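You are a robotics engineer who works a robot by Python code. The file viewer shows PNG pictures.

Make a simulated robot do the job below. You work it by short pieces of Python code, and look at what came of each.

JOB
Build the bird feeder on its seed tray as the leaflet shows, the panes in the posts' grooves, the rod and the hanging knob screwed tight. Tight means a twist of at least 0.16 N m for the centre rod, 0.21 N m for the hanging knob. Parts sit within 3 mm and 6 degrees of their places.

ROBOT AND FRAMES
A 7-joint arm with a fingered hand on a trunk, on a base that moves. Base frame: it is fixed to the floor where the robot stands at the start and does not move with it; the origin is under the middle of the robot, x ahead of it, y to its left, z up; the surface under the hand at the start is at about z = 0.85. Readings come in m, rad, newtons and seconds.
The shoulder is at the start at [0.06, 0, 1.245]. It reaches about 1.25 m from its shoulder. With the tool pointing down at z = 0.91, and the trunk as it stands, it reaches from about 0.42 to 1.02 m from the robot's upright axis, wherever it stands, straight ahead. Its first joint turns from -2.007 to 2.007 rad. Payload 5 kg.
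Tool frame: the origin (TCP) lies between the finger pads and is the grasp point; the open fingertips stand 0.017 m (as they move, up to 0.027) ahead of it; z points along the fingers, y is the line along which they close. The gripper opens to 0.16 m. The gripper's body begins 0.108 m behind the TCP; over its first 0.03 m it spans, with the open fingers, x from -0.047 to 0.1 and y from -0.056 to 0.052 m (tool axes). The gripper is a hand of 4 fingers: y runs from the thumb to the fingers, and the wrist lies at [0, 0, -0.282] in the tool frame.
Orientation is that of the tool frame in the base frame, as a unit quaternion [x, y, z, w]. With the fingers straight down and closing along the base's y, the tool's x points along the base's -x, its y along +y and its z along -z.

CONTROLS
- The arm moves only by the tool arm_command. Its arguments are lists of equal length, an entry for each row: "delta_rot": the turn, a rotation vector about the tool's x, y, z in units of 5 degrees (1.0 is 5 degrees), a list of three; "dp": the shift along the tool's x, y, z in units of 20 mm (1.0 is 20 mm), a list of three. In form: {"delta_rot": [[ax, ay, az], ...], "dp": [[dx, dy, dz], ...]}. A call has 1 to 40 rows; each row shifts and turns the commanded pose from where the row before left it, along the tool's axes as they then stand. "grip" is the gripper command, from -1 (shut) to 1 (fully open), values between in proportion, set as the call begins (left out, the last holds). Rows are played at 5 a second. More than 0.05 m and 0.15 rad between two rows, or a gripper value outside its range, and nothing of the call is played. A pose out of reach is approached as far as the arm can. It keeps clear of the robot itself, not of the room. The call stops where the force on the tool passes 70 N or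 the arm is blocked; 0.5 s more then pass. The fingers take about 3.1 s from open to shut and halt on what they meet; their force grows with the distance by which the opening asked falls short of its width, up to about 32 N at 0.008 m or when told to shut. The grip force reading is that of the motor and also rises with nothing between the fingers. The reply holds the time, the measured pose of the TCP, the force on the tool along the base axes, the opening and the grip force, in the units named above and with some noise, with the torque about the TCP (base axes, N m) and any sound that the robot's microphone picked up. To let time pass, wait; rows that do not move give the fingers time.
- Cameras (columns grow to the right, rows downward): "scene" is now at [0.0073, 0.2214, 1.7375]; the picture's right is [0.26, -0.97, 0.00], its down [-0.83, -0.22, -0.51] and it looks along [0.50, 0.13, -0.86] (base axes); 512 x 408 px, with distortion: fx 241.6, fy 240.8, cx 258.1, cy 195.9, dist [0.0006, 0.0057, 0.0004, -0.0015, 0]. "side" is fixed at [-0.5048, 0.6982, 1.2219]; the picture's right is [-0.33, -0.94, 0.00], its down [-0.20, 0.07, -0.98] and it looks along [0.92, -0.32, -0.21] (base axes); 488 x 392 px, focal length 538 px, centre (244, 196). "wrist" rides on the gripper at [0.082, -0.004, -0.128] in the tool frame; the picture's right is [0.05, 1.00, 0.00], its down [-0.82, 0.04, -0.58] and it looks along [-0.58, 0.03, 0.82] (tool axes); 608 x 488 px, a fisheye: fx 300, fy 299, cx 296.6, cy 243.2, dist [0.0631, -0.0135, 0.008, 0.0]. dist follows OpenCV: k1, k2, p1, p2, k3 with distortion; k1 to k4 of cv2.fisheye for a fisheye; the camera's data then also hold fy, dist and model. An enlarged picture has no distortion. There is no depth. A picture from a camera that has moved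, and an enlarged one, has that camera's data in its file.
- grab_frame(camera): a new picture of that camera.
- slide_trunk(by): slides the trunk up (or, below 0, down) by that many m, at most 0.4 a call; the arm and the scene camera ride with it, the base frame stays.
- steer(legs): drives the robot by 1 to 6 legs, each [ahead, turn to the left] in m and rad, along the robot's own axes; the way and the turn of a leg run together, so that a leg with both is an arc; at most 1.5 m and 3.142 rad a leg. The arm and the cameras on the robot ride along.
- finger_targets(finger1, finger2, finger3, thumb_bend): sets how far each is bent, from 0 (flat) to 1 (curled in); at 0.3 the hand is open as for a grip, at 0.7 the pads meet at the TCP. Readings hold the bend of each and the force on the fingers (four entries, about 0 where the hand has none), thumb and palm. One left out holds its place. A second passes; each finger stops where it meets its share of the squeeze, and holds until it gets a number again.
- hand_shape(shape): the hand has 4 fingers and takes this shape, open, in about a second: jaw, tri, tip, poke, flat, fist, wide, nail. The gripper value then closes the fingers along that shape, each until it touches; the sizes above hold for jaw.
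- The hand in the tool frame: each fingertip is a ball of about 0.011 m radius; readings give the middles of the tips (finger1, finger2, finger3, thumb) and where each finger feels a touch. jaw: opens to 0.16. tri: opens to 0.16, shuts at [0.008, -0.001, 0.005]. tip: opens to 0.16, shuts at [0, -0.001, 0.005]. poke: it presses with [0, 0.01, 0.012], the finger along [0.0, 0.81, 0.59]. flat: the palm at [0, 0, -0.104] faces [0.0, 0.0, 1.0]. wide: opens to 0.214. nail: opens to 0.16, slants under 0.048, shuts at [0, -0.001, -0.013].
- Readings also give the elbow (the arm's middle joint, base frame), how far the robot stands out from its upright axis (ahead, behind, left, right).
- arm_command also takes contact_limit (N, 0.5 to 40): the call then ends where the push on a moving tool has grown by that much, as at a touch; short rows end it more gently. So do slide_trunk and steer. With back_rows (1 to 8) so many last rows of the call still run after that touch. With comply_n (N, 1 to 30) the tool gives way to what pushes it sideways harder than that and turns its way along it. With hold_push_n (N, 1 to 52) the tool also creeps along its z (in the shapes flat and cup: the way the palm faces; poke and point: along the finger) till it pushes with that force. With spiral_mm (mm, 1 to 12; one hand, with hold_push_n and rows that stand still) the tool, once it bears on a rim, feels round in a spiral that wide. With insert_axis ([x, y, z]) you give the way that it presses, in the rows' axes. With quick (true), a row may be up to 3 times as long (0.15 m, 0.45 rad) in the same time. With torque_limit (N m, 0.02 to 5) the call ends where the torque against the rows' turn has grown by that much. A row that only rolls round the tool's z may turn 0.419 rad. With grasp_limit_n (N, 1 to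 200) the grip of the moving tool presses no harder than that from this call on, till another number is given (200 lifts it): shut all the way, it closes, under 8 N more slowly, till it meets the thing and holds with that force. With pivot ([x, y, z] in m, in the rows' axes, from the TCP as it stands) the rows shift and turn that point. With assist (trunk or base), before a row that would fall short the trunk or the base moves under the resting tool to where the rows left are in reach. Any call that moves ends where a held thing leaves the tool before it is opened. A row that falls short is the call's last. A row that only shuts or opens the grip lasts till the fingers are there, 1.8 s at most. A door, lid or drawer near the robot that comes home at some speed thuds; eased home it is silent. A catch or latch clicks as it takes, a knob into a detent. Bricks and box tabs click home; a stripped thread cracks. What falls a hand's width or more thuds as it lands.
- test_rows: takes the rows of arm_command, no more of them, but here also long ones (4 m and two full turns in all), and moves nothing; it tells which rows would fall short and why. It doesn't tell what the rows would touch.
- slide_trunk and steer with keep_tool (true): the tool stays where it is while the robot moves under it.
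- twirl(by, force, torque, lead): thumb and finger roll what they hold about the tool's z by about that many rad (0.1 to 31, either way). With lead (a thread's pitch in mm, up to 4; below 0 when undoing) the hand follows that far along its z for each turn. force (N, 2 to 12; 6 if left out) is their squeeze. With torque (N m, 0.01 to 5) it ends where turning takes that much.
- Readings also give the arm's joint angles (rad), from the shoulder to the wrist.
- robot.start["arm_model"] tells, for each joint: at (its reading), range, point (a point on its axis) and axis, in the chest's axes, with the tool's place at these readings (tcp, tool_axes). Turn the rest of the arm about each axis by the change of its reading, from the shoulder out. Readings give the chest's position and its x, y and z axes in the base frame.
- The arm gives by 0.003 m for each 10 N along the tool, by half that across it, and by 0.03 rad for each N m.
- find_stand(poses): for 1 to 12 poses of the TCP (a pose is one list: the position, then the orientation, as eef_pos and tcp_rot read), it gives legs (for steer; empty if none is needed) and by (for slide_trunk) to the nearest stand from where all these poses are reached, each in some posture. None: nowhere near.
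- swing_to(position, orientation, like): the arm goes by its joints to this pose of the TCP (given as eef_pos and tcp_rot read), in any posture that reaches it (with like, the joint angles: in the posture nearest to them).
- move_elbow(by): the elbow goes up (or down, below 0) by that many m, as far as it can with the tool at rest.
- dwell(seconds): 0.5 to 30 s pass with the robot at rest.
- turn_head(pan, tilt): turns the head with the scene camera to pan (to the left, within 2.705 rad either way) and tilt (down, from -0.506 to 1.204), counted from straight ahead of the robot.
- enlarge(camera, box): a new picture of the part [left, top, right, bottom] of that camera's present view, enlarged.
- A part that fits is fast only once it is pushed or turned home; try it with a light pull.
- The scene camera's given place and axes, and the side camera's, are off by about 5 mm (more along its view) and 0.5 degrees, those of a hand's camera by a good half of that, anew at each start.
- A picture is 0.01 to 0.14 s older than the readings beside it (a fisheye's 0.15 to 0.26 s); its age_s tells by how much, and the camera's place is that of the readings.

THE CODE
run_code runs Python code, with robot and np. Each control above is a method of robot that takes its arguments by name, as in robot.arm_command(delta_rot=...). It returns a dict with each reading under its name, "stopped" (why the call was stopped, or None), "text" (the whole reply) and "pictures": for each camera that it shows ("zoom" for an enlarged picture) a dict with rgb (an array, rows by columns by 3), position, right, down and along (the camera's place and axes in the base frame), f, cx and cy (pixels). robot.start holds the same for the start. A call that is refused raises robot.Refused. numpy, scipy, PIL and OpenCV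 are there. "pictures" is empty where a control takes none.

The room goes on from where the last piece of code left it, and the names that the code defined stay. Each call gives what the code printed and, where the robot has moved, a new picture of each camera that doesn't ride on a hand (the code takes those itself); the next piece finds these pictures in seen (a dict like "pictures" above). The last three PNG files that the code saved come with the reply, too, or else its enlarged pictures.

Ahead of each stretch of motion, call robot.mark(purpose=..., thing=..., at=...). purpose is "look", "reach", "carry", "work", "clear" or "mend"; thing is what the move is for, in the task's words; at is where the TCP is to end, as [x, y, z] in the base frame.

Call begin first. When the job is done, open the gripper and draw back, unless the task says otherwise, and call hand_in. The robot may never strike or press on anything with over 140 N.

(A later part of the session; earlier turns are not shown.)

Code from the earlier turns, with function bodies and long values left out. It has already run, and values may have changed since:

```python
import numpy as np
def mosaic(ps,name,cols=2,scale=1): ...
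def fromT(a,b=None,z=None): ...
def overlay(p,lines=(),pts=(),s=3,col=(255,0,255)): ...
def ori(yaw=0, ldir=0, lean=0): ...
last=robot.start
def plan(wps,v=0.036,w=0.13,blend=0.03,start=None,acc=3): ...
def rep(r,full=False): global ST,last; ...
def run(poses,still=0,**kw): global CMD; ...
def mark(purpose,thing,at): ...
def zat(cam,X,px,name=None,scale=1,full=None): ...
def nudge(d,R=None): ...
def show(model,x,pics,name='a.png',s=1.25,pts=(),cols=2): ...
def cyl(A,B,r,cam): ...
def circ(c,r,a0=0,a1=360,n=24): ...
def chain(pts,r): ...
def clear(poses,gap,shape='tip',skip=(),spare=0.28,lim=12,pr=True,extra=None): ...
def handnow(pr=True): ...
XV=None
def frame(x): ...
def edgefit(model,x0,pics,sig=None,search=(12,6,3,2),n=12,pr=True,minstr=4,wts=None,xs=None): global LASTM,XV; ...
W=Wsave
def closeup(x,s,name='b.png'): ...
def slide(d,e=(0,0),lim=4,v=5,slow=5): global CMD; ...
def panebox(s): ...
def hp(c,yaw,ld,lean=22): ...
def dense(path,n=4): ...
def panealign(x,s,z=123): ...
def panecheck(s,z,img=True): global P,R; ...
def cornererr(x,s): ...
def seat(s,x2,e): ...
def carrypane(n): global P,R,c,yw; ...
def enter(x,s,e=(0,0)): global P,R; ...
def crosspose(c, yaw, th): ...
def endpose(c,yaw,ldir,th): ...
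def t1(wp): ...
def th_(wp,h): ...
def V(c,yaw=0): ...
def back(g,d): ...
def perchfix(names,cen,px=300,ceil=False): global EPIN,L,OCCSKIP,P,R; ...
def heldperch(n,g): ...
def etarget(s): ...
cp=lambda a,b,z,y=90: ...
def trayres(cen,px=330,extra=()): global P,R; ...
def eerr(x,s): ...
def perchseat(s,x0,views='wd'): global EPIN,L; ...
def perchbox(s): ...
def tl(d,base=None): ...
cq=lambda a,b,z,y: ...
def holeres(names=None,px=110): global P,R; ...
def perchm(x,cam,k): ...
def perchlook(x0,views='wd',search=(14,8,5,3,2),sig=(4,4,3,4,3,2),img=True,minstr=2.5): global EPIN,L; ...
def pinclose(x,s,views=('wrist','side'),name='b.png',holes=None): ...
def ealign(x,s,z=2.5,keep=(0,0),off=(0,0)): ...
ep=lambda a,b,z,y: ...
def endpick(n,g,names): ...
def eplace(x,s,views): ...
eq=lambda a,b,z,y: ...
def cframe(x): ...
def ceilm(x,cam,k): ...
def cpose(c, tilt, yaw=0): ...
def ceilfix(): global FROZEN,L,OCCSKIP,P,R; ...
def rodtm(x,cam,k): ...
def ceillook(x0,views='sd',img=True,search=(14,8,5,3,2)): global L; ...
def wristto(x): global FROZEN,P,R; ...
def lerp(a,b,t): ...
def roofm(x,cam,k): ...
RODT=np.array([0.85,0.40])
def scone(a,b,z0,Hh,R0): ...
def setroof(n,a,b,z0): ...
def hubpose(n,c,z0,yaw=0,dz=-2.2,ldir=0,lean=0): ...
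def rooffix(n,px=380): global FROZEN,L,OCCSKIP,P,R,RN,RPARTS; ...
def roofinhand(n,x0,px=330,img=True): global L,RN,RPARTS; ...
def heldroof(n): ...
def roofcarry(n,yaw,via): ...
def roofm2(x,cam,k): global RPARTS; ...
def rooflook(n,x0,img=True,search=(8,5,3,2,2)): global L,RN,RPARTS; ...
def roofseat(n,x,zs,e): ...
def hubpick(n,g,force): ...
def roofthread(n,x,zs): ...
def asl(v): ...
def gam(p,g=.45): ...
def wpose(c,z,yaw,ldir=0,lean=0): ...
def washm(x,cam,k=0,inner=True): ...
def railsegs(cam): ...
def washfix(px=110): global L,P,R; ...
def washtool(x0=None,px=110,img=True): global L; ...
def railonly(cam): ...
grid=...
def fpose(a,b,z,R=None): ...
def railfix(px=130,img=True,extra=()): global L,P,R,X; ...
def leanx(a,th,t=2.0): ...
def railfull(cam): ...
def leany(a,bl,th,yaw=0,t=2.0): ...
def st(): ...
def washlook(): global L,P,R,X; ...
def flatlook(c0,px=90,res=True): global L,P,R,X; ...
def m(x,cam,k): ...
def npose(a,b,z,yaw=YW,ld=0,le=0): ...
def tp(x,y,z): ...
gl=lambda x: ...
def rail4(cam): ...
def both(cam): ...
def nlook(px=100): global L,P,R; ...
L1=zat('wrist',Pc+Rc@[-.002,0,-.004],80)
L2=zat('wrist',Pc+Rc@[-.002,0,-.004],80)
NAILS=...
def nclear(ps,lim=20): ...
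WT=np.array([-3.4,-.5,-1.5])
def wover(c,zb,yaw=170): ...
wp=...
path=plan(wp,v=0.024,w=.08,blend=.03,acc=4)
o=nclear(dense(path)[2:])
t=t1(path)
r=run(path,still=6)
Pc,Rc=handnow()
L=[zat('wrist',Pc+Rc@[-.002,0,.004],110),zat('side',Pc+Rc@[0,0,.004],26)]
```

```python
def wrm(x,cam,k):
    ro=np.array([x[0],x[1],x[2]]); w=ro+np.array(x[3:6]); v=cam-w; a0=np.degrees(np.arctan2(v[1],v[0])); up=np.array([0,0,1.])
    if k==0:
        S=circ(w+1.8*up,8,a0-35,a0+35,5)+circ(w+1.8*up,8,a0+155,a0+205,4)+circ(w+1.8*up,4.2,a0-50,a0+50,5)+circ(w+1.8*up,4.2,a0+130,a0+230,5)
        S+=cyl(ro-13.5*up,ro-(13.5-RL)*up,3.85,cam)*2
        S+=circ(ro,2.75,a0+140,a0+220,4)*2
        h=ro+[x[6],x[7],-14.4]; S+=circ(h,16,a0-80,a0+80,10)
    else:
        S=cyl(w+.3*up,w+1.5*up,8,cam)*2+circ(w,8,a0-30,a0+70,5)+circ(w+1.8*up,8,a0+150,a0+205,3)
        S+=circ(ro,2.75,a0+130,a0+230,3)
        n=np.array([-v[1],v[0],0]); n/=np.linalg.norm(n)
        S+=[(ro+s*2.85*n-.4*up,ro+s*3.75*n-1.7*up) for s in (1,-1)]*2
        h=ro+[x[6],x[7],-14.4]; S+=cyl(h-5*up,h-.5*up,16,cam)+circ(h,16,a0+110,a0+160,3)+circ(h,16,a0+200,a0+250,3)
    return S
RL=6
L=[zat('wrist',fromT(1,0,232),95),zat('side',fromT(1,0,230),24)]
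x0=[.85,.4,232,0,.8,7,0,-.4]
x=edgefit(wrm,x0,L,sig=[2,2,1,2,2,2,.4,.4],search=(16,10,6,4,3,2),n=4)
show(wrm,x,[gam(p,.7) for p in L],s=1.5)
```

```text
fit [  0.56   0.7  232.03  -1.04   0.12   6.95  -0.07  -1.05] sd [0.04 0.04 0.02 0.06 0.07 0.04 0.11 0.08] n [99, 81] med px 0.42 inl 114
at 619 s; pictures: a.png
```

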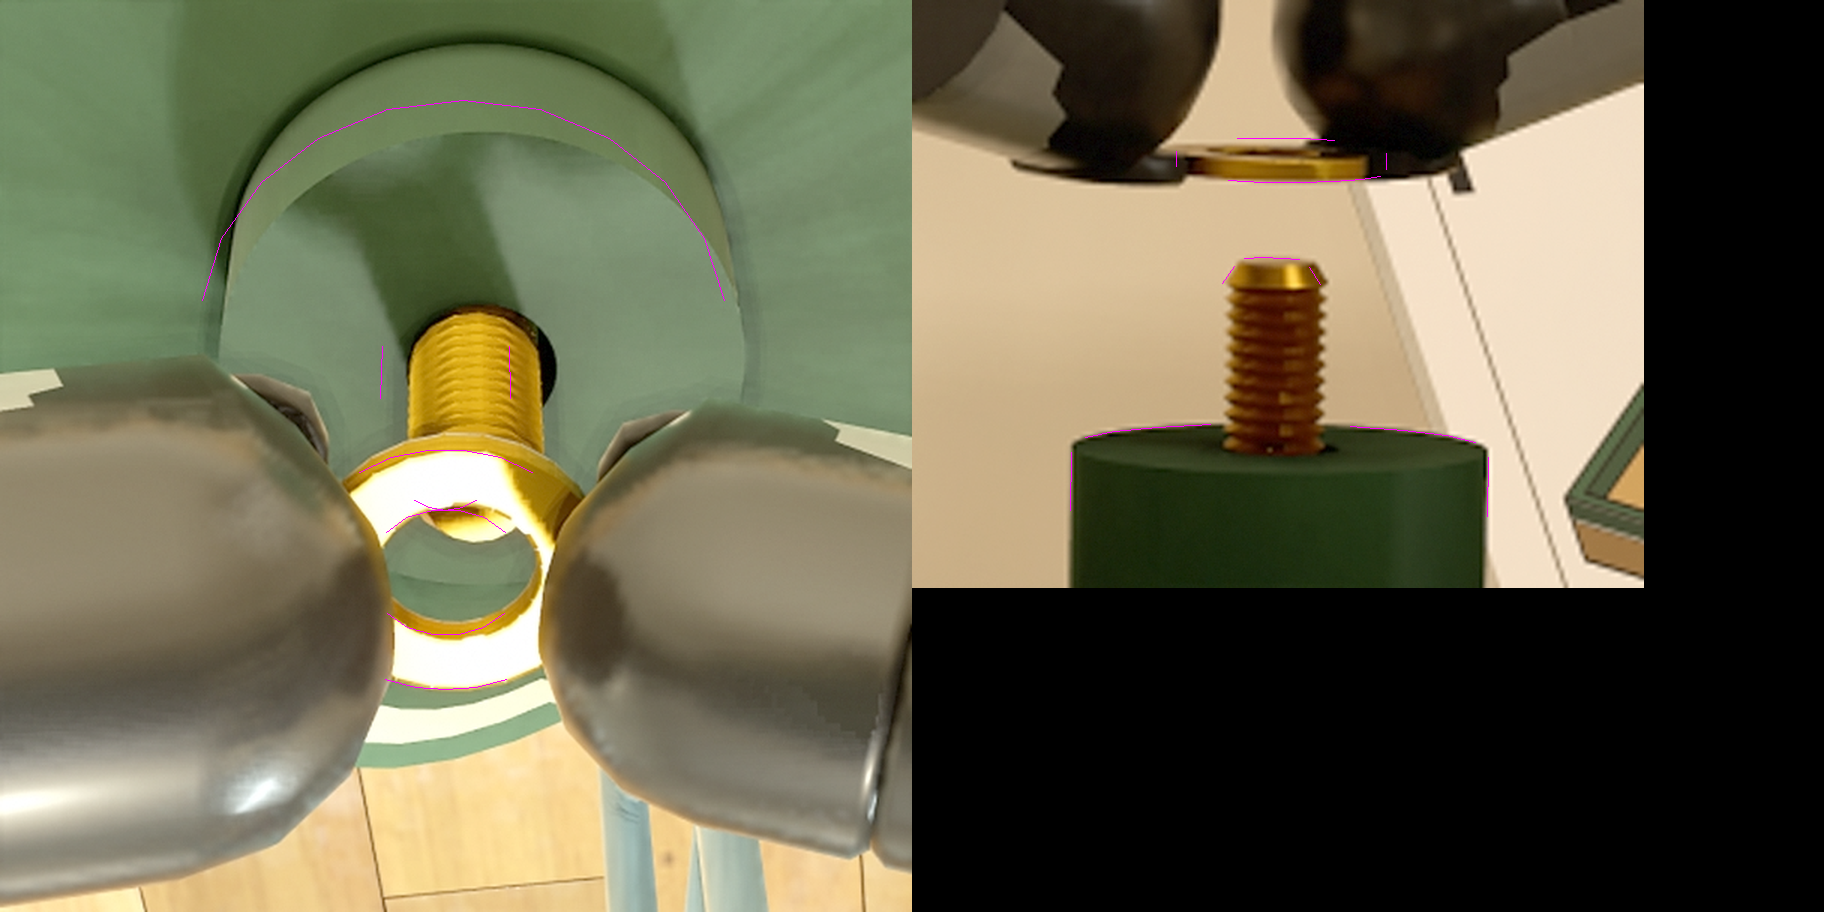

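```python
def wrm2(x,cam,k):
    ro=np.array([x[0],x[1],x[2]])+(np.array(x[8:11]) if k==0 else 0); w=ro+np.array(x[3:6]); v=cam-w; a0=np.degrees(np.arctan2(v[1],v[0])); up=np.array([0,0,1.]); T_=1.6
    h=ro+[x[6],x[7],-14.4]
    if k==0:
        S=circ(w,8,a0-40,a0+40,6)+circ(w+T_*up,8,a0+155,a0+205,4)+circ(w+T_*up,4.2,a0+35,a0+75,2)+circ(w+T_*up,4.2,a0-75,a0-35,2)+circ(w,4.2,a0+125,a0+235,6)
        S+=cyl(ro-13.5*up,ro-(13.5-RL)*up,3.9,cam)*2
        S+=circ(ro,2.8,a0+135,a0+225,4)*2
        S+=circ(h,16,a0-80,a0+80,12)+circ(h-11.9*up,16,a0-60,a0+60,8)
    else:
        S=circ(w,8,a0-30,a0+50,5)*2+circ(w+T_*up,8,a0+185,a0+215,2)
        S+=circ(ro,2.8,a0+130,a0+230,3)
        n=np.array([-v[1],v[0],0]); n/=np.linalg.norm(n)
        S+=[(ro+s*2.95*n-.4*up,ro+s*3.75*n-1.7*up) for s in (1,-1)]*2
        S+=cyl(h-5*up,h-.5*up,16,cam)+circ(h,16,a0+110,a0+160,3)+circ(h,16,a0+200,a0+250,3)
    return S
def wrfit(x0,rl=6):
    global L,RL
    RL=rl; L=[zat('wrist',fromT(1,0,230),95),zat('side',fromT(1,0,230),24)]; best=None
    for s in ((0,0),(-2,-1.5),(-2,0),(0,-1.5),(-1,-1),(1,1),(-3,-2),(1,-1),(-1,1)):
        xs=np.array(x0,float); xs[8:10]+=s
        x=edgefit(wrm2,x0,L,sig=[1,1,1,2,2,2,.4,.4,2,2,1.2],search=(16,10,6,4,3),n=4,xs=xs,pr=False)
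        if best is None or LASTM[1]>best[0]: best=(LASTM[1],x)
    x=edgefit(wrm2,x0,L,sig=[1,1,1,2,2,2,.4,.4,2,2,1.2],search=(3,2),n=4,xs=best[1])
    show(wrm2,x,[gam(p,.7) for p in L],s=1.5); return x
x=wrfit([.7,.4,232,0,.8,7,0,-.5,0,0,0])
```

```text
fit [  0.51   0.18 232.07  -0.16   0.77   6.91  -0.21  -0.39  -0.78  -1.15   2.25] sd [0.65 0.54 0.1  0.04 0.05 0.03 0.08 0.04 0.68 0.54 0.34] n [165, 100] med px 0.31 inl 219
at 619 s; pictures: a.png
```

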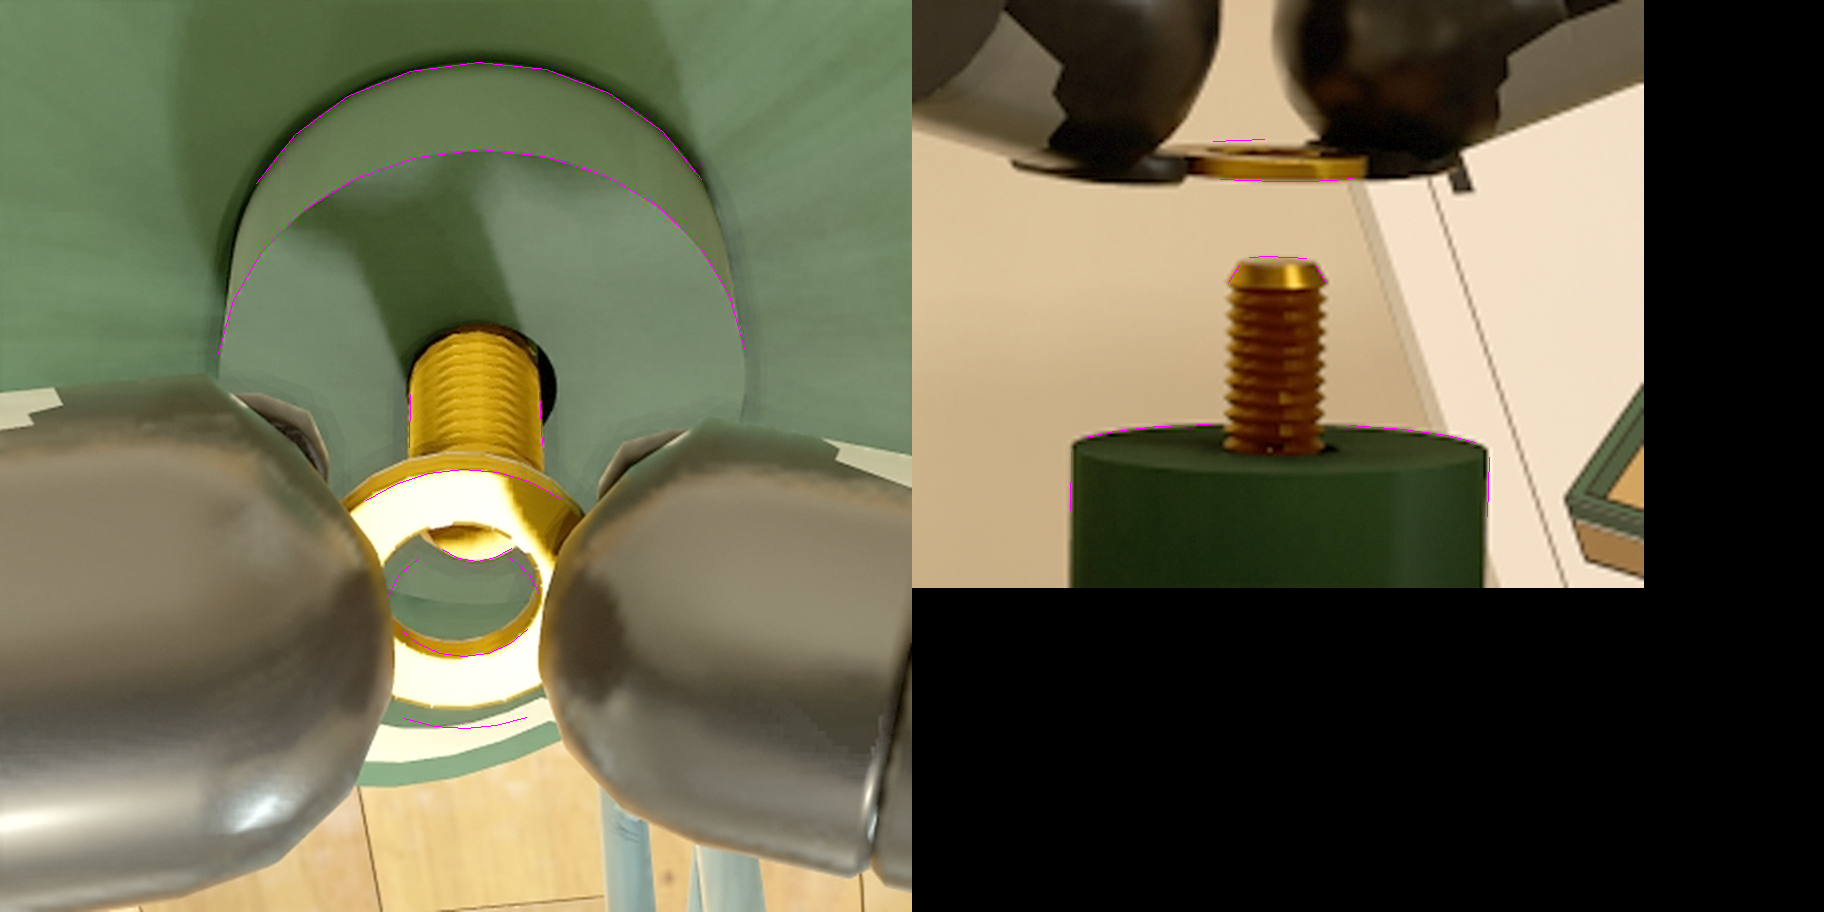

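```python
xs=x.copy(); xs[3]+=1.1
x=edgefit(wrm2,[.7,.4,232,0,.8,7,0,-.5,0,0,0],L,sig=[1,1,1,2,2,2,.4,.4,2,2,1.2],search=(5,3,2),n=4,xs=xs)
show(wrm2,x,[gam(p,.7) for p in L],s=1.5)
```

```text
fit [  0.45   0.18 232.07   1.01   0.87   6.84  -0.12  -0.41  -0.97  -1.11   1.88] sd [0.65 0.54 0.1  0.04 0.06 0.04 0.07 0.04 0.67 0.54 0.28] n [174, 100] med px 0.33 inl 236
at 619 s; pictures: a.png
```

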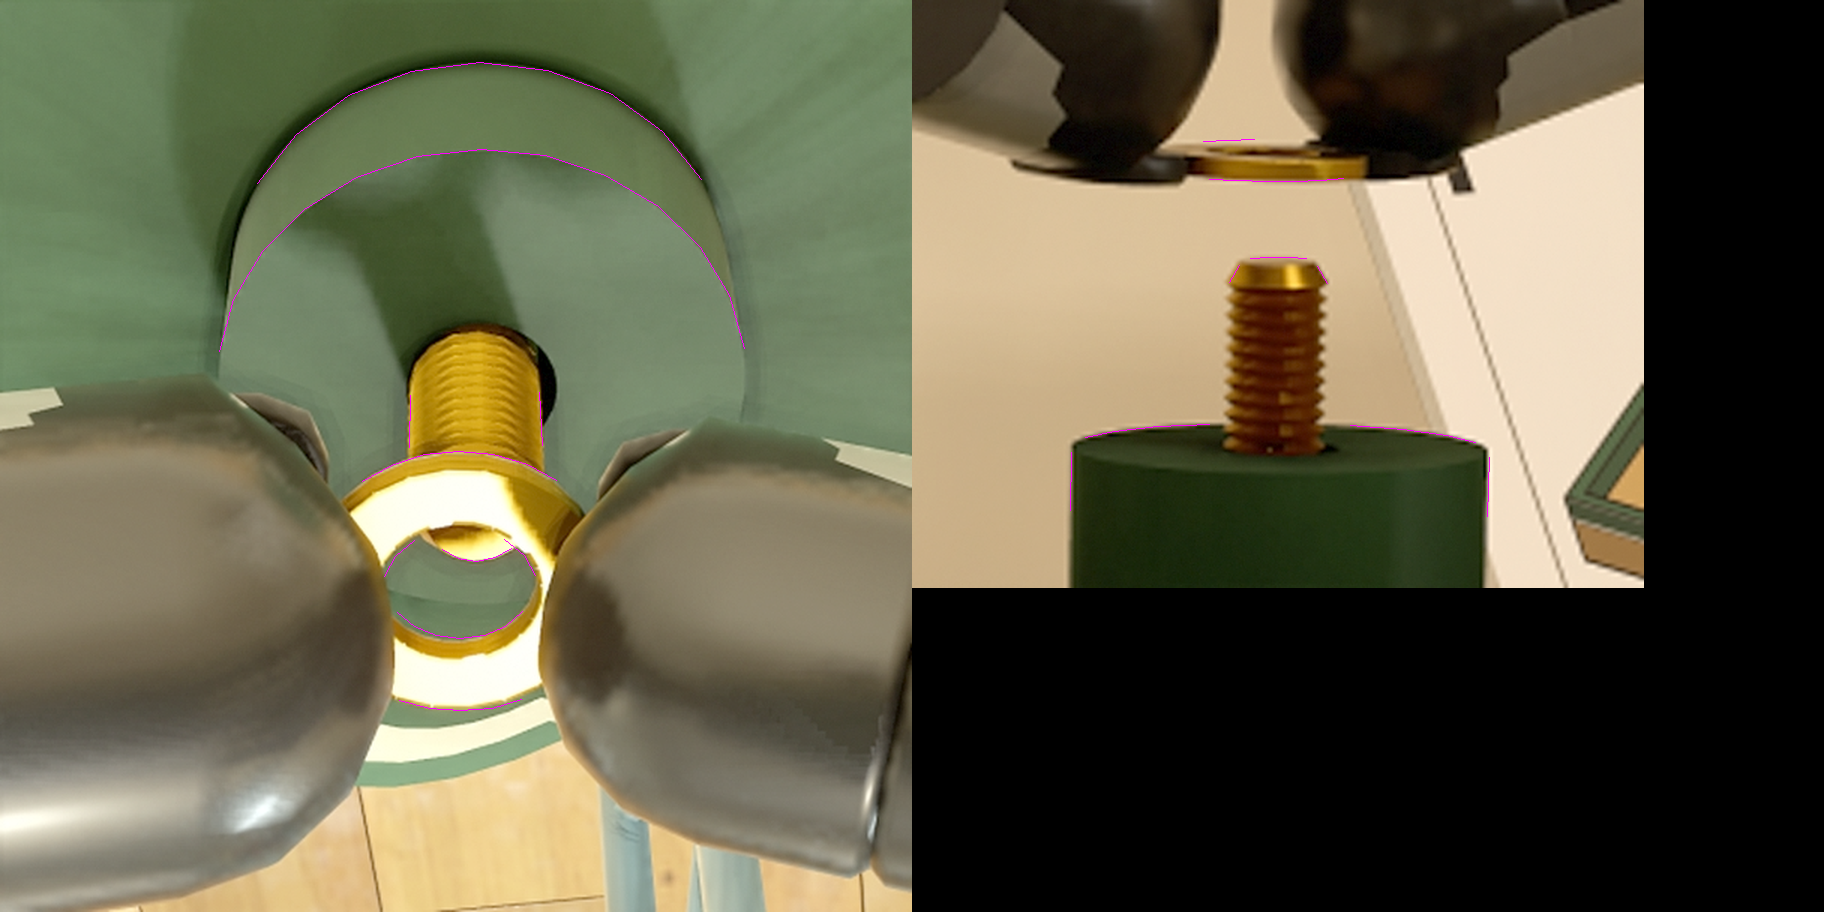

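```python
r=run([nudge([-.5,-.5,-1.2]),nudge([-.9,-.9,-3]),nudge([-.9,-.9,-4.5]),nudge([-.9,-.9,-5.1])],still=4); print(r['finger forces'])
x=wrfit([.5,.2,232,0.1,0,1.7,-.1,-.4,-1,-1,1.5],rl=3)
```

```text
t 620.2 T [  3.2  -0.3 233.4] yaw 169.90 ldir 13 lean 0.26 | err mm [-0.1  1.3  0. ] F [ 0.1 -0.  -0.2] M [-0.02  0.02  0.02] gap 6.7 gf 3.4 
   > mean force: [-0.21, 0.14, -0.01]
   > touch: [-, [-0.004, 0.0071, -0.0017], -, [-0.0033, -0.0078, -0.0018]]
   > joints allow a turn about the tool's z of: [5.236, -1.745]
[0.1, 3.4, 0.0, 0.1, 3.3, 0.1]
fit [  0.56   0.13 232.06   0.32   0.93   2.78  -0.15  -0.4    0.41   0.24   1.37] sd [0.65 0.54 0.1  0.04 0.06 0.04 0.07 0.04 0.66 0.54 0.28] n [180, 108] med px 0.33 inl 213
at 620 s; pictures: scene, side, a.png
```

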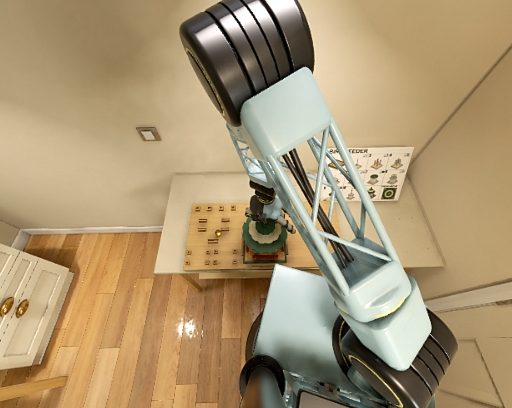

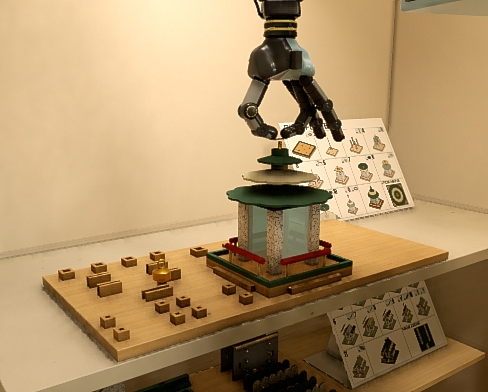

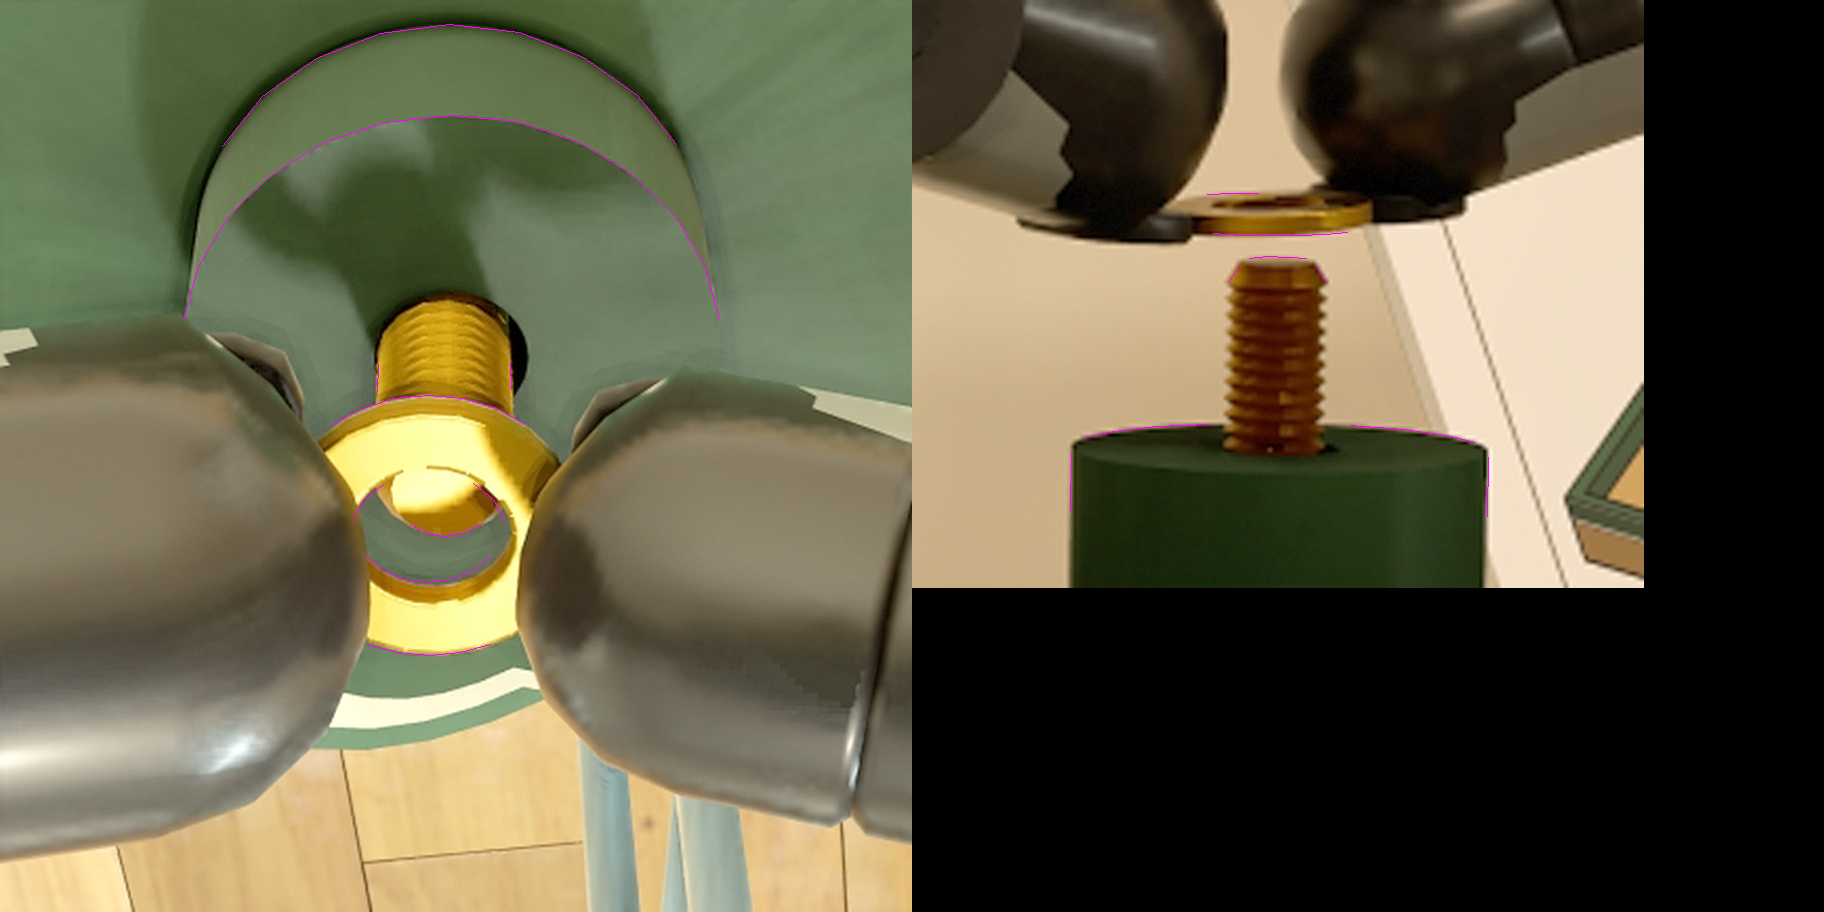

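```python
r=run([nudge([-.2,-.6,-.7]),nudge([-.2,-.75,-1.7]),nudge([-.2,-.75,-2.5])],still=3); print(r['finger forces'])
x=wrfit([.5,.2,232,0.1,0.1,.4,-.1,-.4,0,0,1.3],rl=2.5)
```

```text
t 621.5 T [  2.7  -1.2 229.1] yaw 169.90 ldir 13 lean 0.26 | err mm [-0.3  1.2 -1.8] F [-1.  -0.4  0.1] M [ 0.02 -0.02 -0.02] gap 6.7 gf 2.5 
   > mean force: [0.2, -0.02, -0.24]
   > touch: [-, [-0.0045, 0.0071, -0.0018], -, [-0.0034, -0.0085, -0.002]]
   > joints allow a turn about the tool's z of: [5.236, -1.745]
[0.0, 3.5, 0.0, 0.0, 3.4, 0.1]
fit [  0.24   0.23 232.11   0.36  -0.92   0.15  -0.09  -0.38  -1.02  -0.43   0.45] sd [0.66 0.54 0.1  0.04 0.05 0.03 0.07 0.05 0.69 0.54 0.29] n [177, 86] med px 0.28 inl 217
at 622 s; pictures: scene, side, a.png
```

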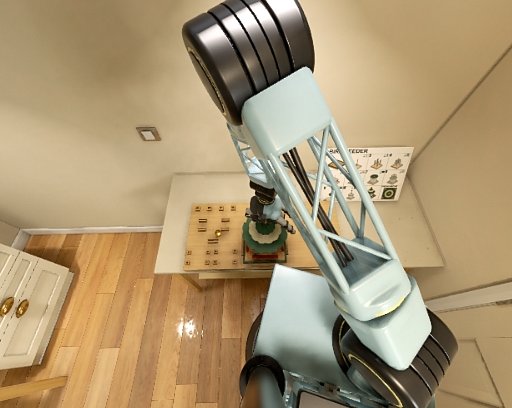

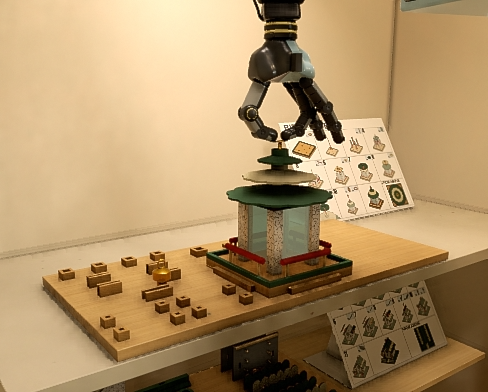

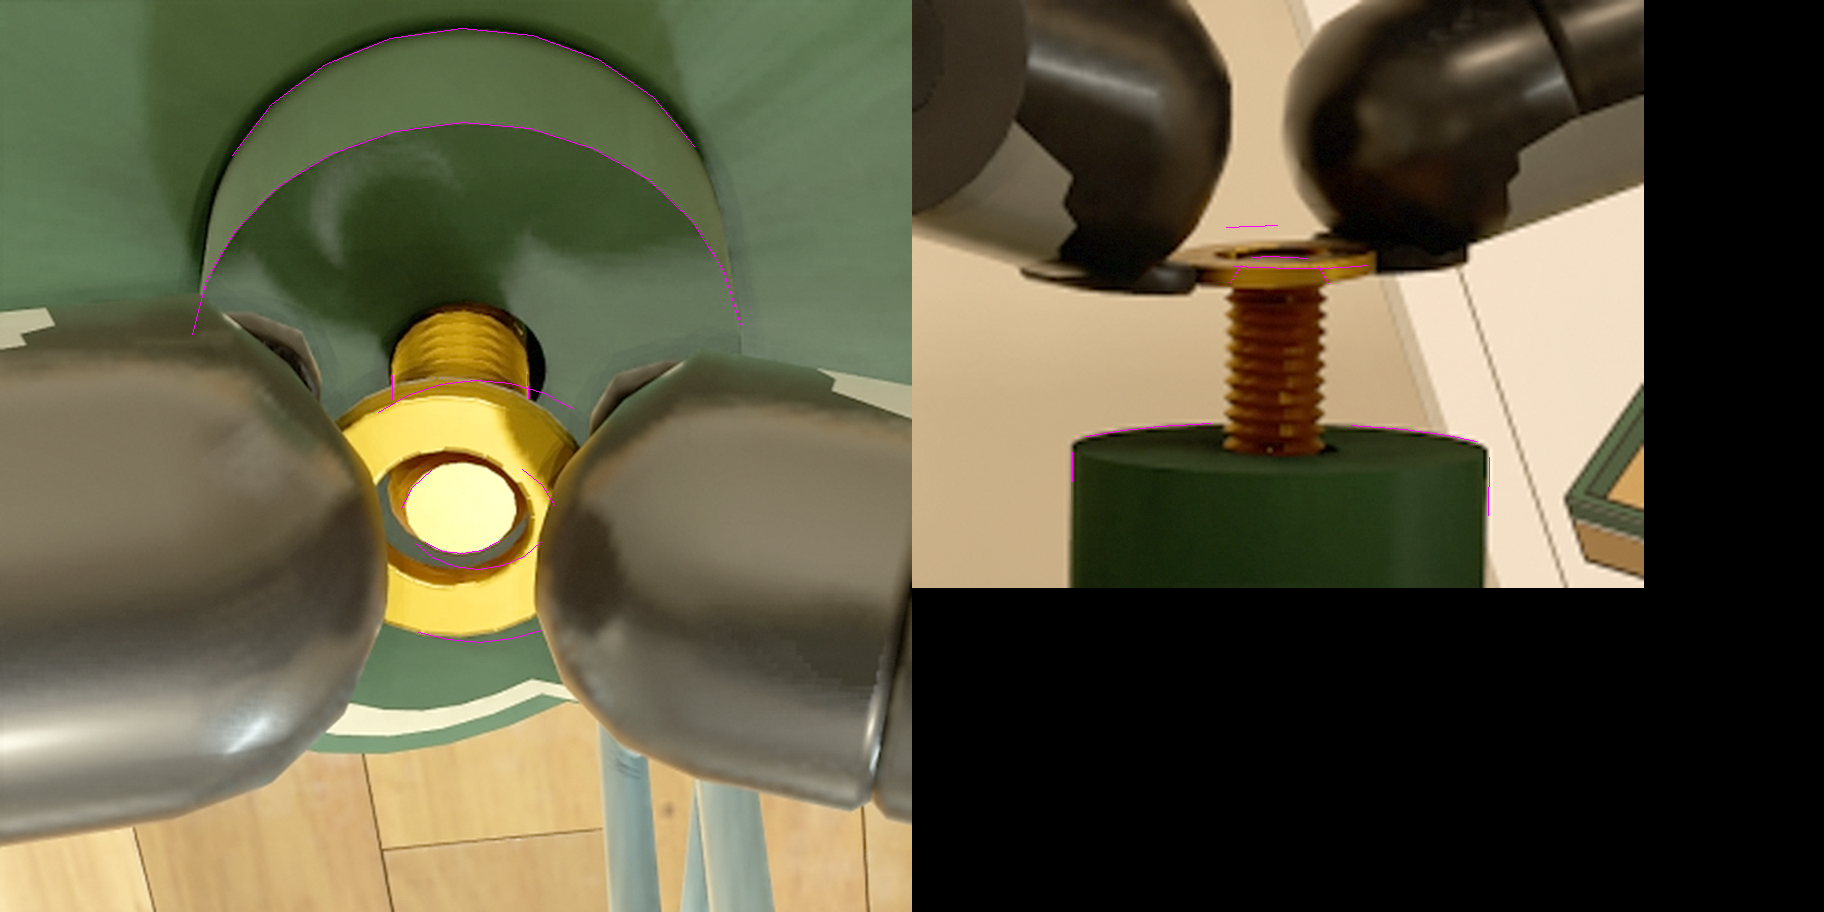

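```python
mark('carry','washer',nudge([.15,-.35,-11.5])[0])
ps=[nudge([.15,-.35,z]) for z in (-.6,-1.5,-2.8,-4.4,-6.2,-8,-9.6,-10.8,-11.5)]
r=run(ps,contact_limit=2.0); r=run([],still=2); print(r['finger forces'])
L=[zat('wrist',fromT(1,0,226),95),zat('side',fromT(1,0,226),24)]
mosaic([overlay(gam(L[0],.7),s=1.4),overlay(gam(L[1],.6),s=1.8)],'a.png')
```

```text
t 623.7 T [  1.4  -1.1 218.6] yaw 169.90 ldir 13 lean 0.26 | err mm [-1.7  1.6 -0.8] F [ 0.4 -0.2  1. ] M [ 0.01  0.03 -0.01] gap 6.4 gf 3.1 
   > touch: [-, [-0.0037, 0.0064, -0.002], -, [-0.0032, -0.0081, -0.0022]]
   > joints allow a turn about the tool's z of: [5.236, -1.745]
t 624.2 T [  1.6  -1.1 218.7] yaw 169.90 ldir 13 lean 0.26 | err mm [-1.6  1.6 -0.7] F [-0.1 -0.1 -0.1] M [ 0.02 -0.02 -0.01] gap 6.3 gf 2.5 
   > mean force: [0.25, -0.82, 0.3]
   > touch: [-, [-0.0041, 0.0065, -0.0022], -, [-0.0035, -0.0076, -0.002]]
   > joints allow a turn about the tool's z of: [5.236, -1.745]
[0.1, 2.5, 0.1, 0.1, 2.0, 0.0]
at 624 s; pictures: scene, side, a.png
```

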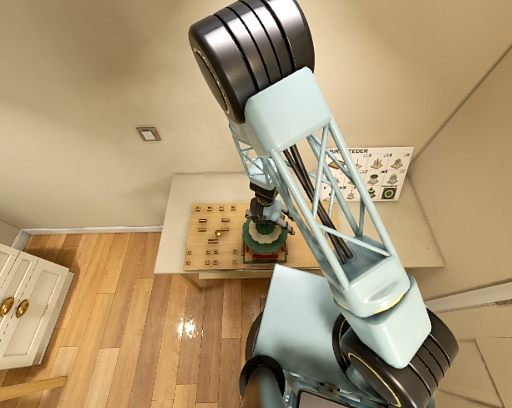

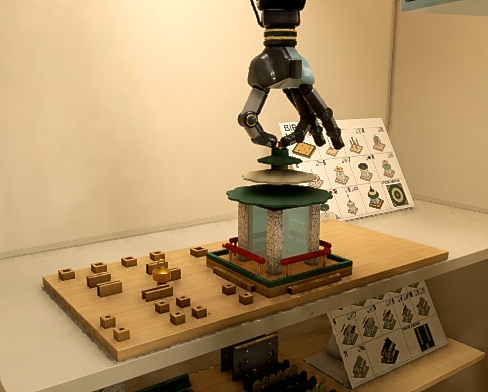

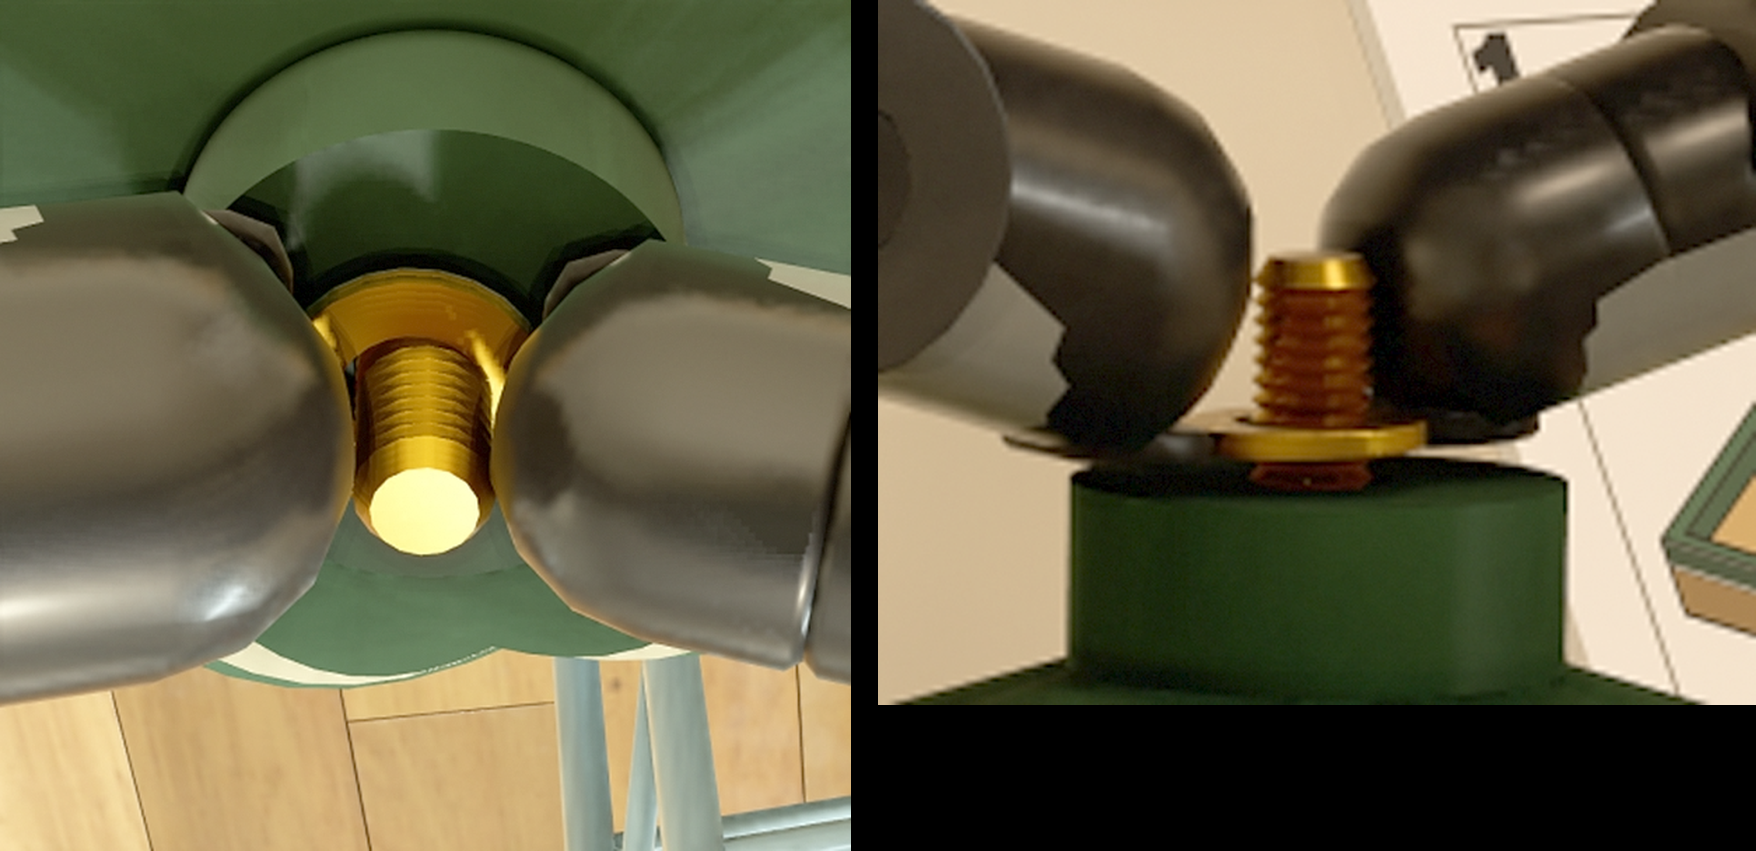

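```python
def knobm(x,cam,k=0):
    # x: a,b,zbottom,tilt a,tilt b,yaw
    c,M=frame(x); cl=M.T@(cam-c); R_,z0,z1,z2,r2,rs=KD; S=[]
    t=np.radians(np.arange(13)*30.); V=np.c_[np.cos(t),np.sin(t),0*t]; up=np.array([0,0,1.])
    vis=[(V[i]+V[i+1])@(cl-R_*(V[i]+V[i+1])/2)>0 for i in range(12)]
    for i in range(12):
        mid=(V[i]+V[i+1])/2; mid/=np.linalg.norm(mid); n=mid*(z2-z1)+up*(R_-r2)
        if vis[i]: S.append((R_*V[i]+z0*up,R_*V[i+1]+z0*up))
        if vis[i] or n@(cl-R_*mid-z1*up)>0: S.append((R_*V[i]+z1*up,R_*V[i+1]+z1*up))
        if vis[i]!=vis[i-1]: S+=[(R_*V[i]+z0*up,R_*V[i]+z1*up)]*3
    el=np.arctan2(cl[2],np.hypot(*cl[:2])); hz=z0-np.sqrt(R_**2-rs**2)*np.tan(el)
    if hz>2: S+=cyl(up*.5,up*(hz-.5),rs,cl)*3
    a0=np.degrees(np.arctan2(cl[1],cl[0]))
    if KB and z0-(R_-rs)*np.tan(el)>1: S+=circ((0,0,0),rs,a0-70,a0+70,6)
    return [(c+M@a,c+M@b) for a,b in S]
KB=False
def knobd(x,cam,k):
    global KD
    KD=list(x[6:9])+[x[8]+7,6,x[9]]; return knobm(x[:6],cam,k)
L=[zat('side',fromT(46.5,223.6,6),45),zat('scene',fromT(46.5,223.6,6),20)]
best=None
for yw in (0,7,15,22):
    x=edgefit(knobd,[46.5,223.6,-18.3,0,0,yw,17,16,30,9.2],L,sig=[3,3,.05,.05,.05,10,1,3,3,1],search=(14,9,6,4,3,2),n=3,pr=False)
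    if best is None or LASTM[1]>best[0]: best=(LASTM[1],x)
xk=best[1]; print(best); show(knobd,xk,L,s=1.6)
RK=zat('scene',fromT(40,225,-10),85)
grid=[[fromT(a,b,-18.3) for b in np.linspace(100,360,14)] for a in range(-100,181,40)]+[[fromT(a,b,-18.3) for a in np.linspace(-100,180,15)] for b in range(100,361,40)]
overlay(RK,grid,s=2.4).save('b.png')
```

```text
code241:11: RuntimeWarning: invalid value encountered in sqrt
  el=np.arctan2(cl[2],np.hypot(*cl[:2])); hz=z0-np.sqrt(R_**2-rs**2)*np.tan(el)
Traceback (most recent call last):
  File "code241", line 23, in <module>
    x=edgefit(knobd,[46.5,223.6,-18.3,0,0,yw,17,16,30,9.2],L,sig=[3,3,.05,.05,.05,10,1,3,3,1],search=(14,9,6,4,3,2),n=3,pr=False)
  File "code79", line 42, in edgefit
    s=least_squares(res,x,loss='cauchy',f_scale=max(.7,L/6),max_nfev=25); x=s.x
  File "code79", line 39, in res
    r=[((pts(x,k)[0]-m[1])*m[2]).sum(1)[m[0]]*(1 if wts is None else wts[k]) for k,m in enumerate(M)]
         ~~~~~~~~~~~^~~~~
ValueError: operands could not be broadcast together with shapes (54,2) (78,2)
at 624 s; pictures: 2054_zoom.png, 2056_zoom.png
```

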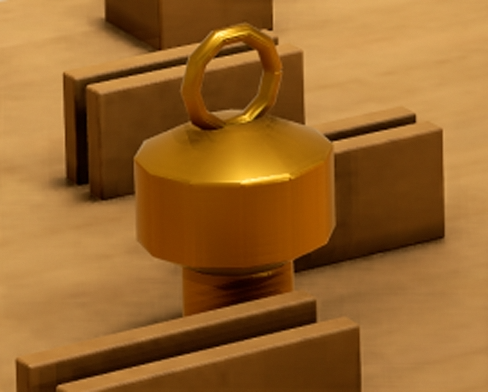

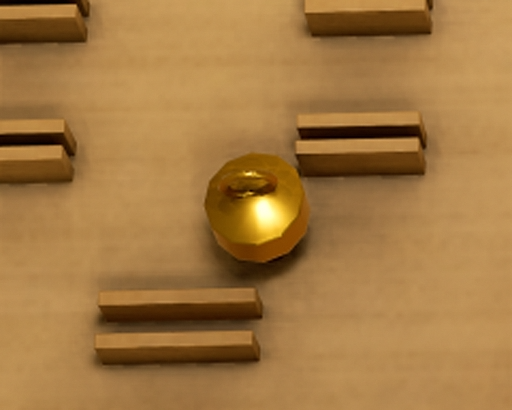

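```python
def knobm(x,cam,k=0,KD_=None,KV=None):
    c,M=frame(x); cl=M.T@(cam-c); R_,z0,z1,z2,r2,rs=KD_ or KD; S=[]
    xv=x if XV is None else XV; cv,Mv=frame(xv); clv=Mv.T@(cam-cv); Rv,z0v,z1v,z2v,r2v,rsv=KV or KD
    t=np.radians(np.arange(13)*30.); V=np.c_[np.cos(t),np.sin(t),0*t]; up=np.array([0,0,1.])
    vis=[(V[i]+V[i+1])@(clv-Rv*(V[i]+V[i+1])/2)>0 for i in range(12)]
    for i in range(12):
        mid=(V[i]+V[i+1])/2; mid/=np.linalg.norm(mid); n=mid*(z2v-z1v)+up*(Rv-r2v)
        if vis[i]: S.append((R_*V[i]+z0*up,R_*V[i+1]+z0*up))
        if vis[i] or n@(clv-Rv*mid-z1v*up)>0: S.append((R_*V[i]+z1*up,R_*V[i+1]+z1*up))
        if vis[i]!=vis[i-1]: S+=[(R_*V[i]+z0*up,R_*V[i]+z1*up)]*3
    el=np.arctan2(clv[2]-z0v,np.hypot(*clv[:2])); hz=z0v-np.sqrt(max(Rv**2-rsv**2,1))*np.tan(el)
    if hz>2: S+=cyl(up*(.5 if KB else max(.5,hz-5)),up*(hz-.5),rs,cl)*3
    a0=np.degrees(np.arctan2(clv[1],clv[0]))
    if KB and z0v-(Rv-rsv)*np.tan(el)>1: S+=circ((0,0,0),rs,a0-70,a0+70,6)
    return [(c+M@a,c+M@b) for a,b in S]
kd=lambda x:list(x[6:9])+[x[8]+7,6,x[9]]
def knobd(x,cam,k): return knobm(x[:6],cam,k,kd(x),kd(x if XV is None else XV))
XV=None
L=[zat('side',fromT(46.5,223.6,6),45),zat('scene',fromT(46.5,223.6,6),20)]
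best=None
for yw in (0,7,15,22):
    x=edgefit(knobd,[46.5,223.6,-18.3,0,0,yw,17,16,30,9.2],L,sig=[3,3,.05,.05,.05,10,1,3,3,1],search=(14,9,6,4,3,2),n=3,pr=False)
    if best is None or LASTM[1]>best[0]: best=(LASTM[1],x)
xk=best[1]; print(best); show(knobd,xk,L,s=1.6)
RK=zat('scene',fromT(40,225,-10),85)
grid=[[fromT(a,b,-18.3) for b in np.linspace(100,360,14)] for a in range(-100,181,40)]+[[fromT(a,b,-18.3) for a in np.linspace(-100,180,15)] for b in range(100,361,40)]
overlay(RK,grid,s=2.4).save('b.png')
```

```text
(np.int64(122), array([ 47.5243, 224.7088, -18.2987,  -0.0034,  -0.0018,   6.4588,  15.9816,  18.2851,  32.2766,   8.7864]))
at 624 s; pictures: a.png, b.png
```

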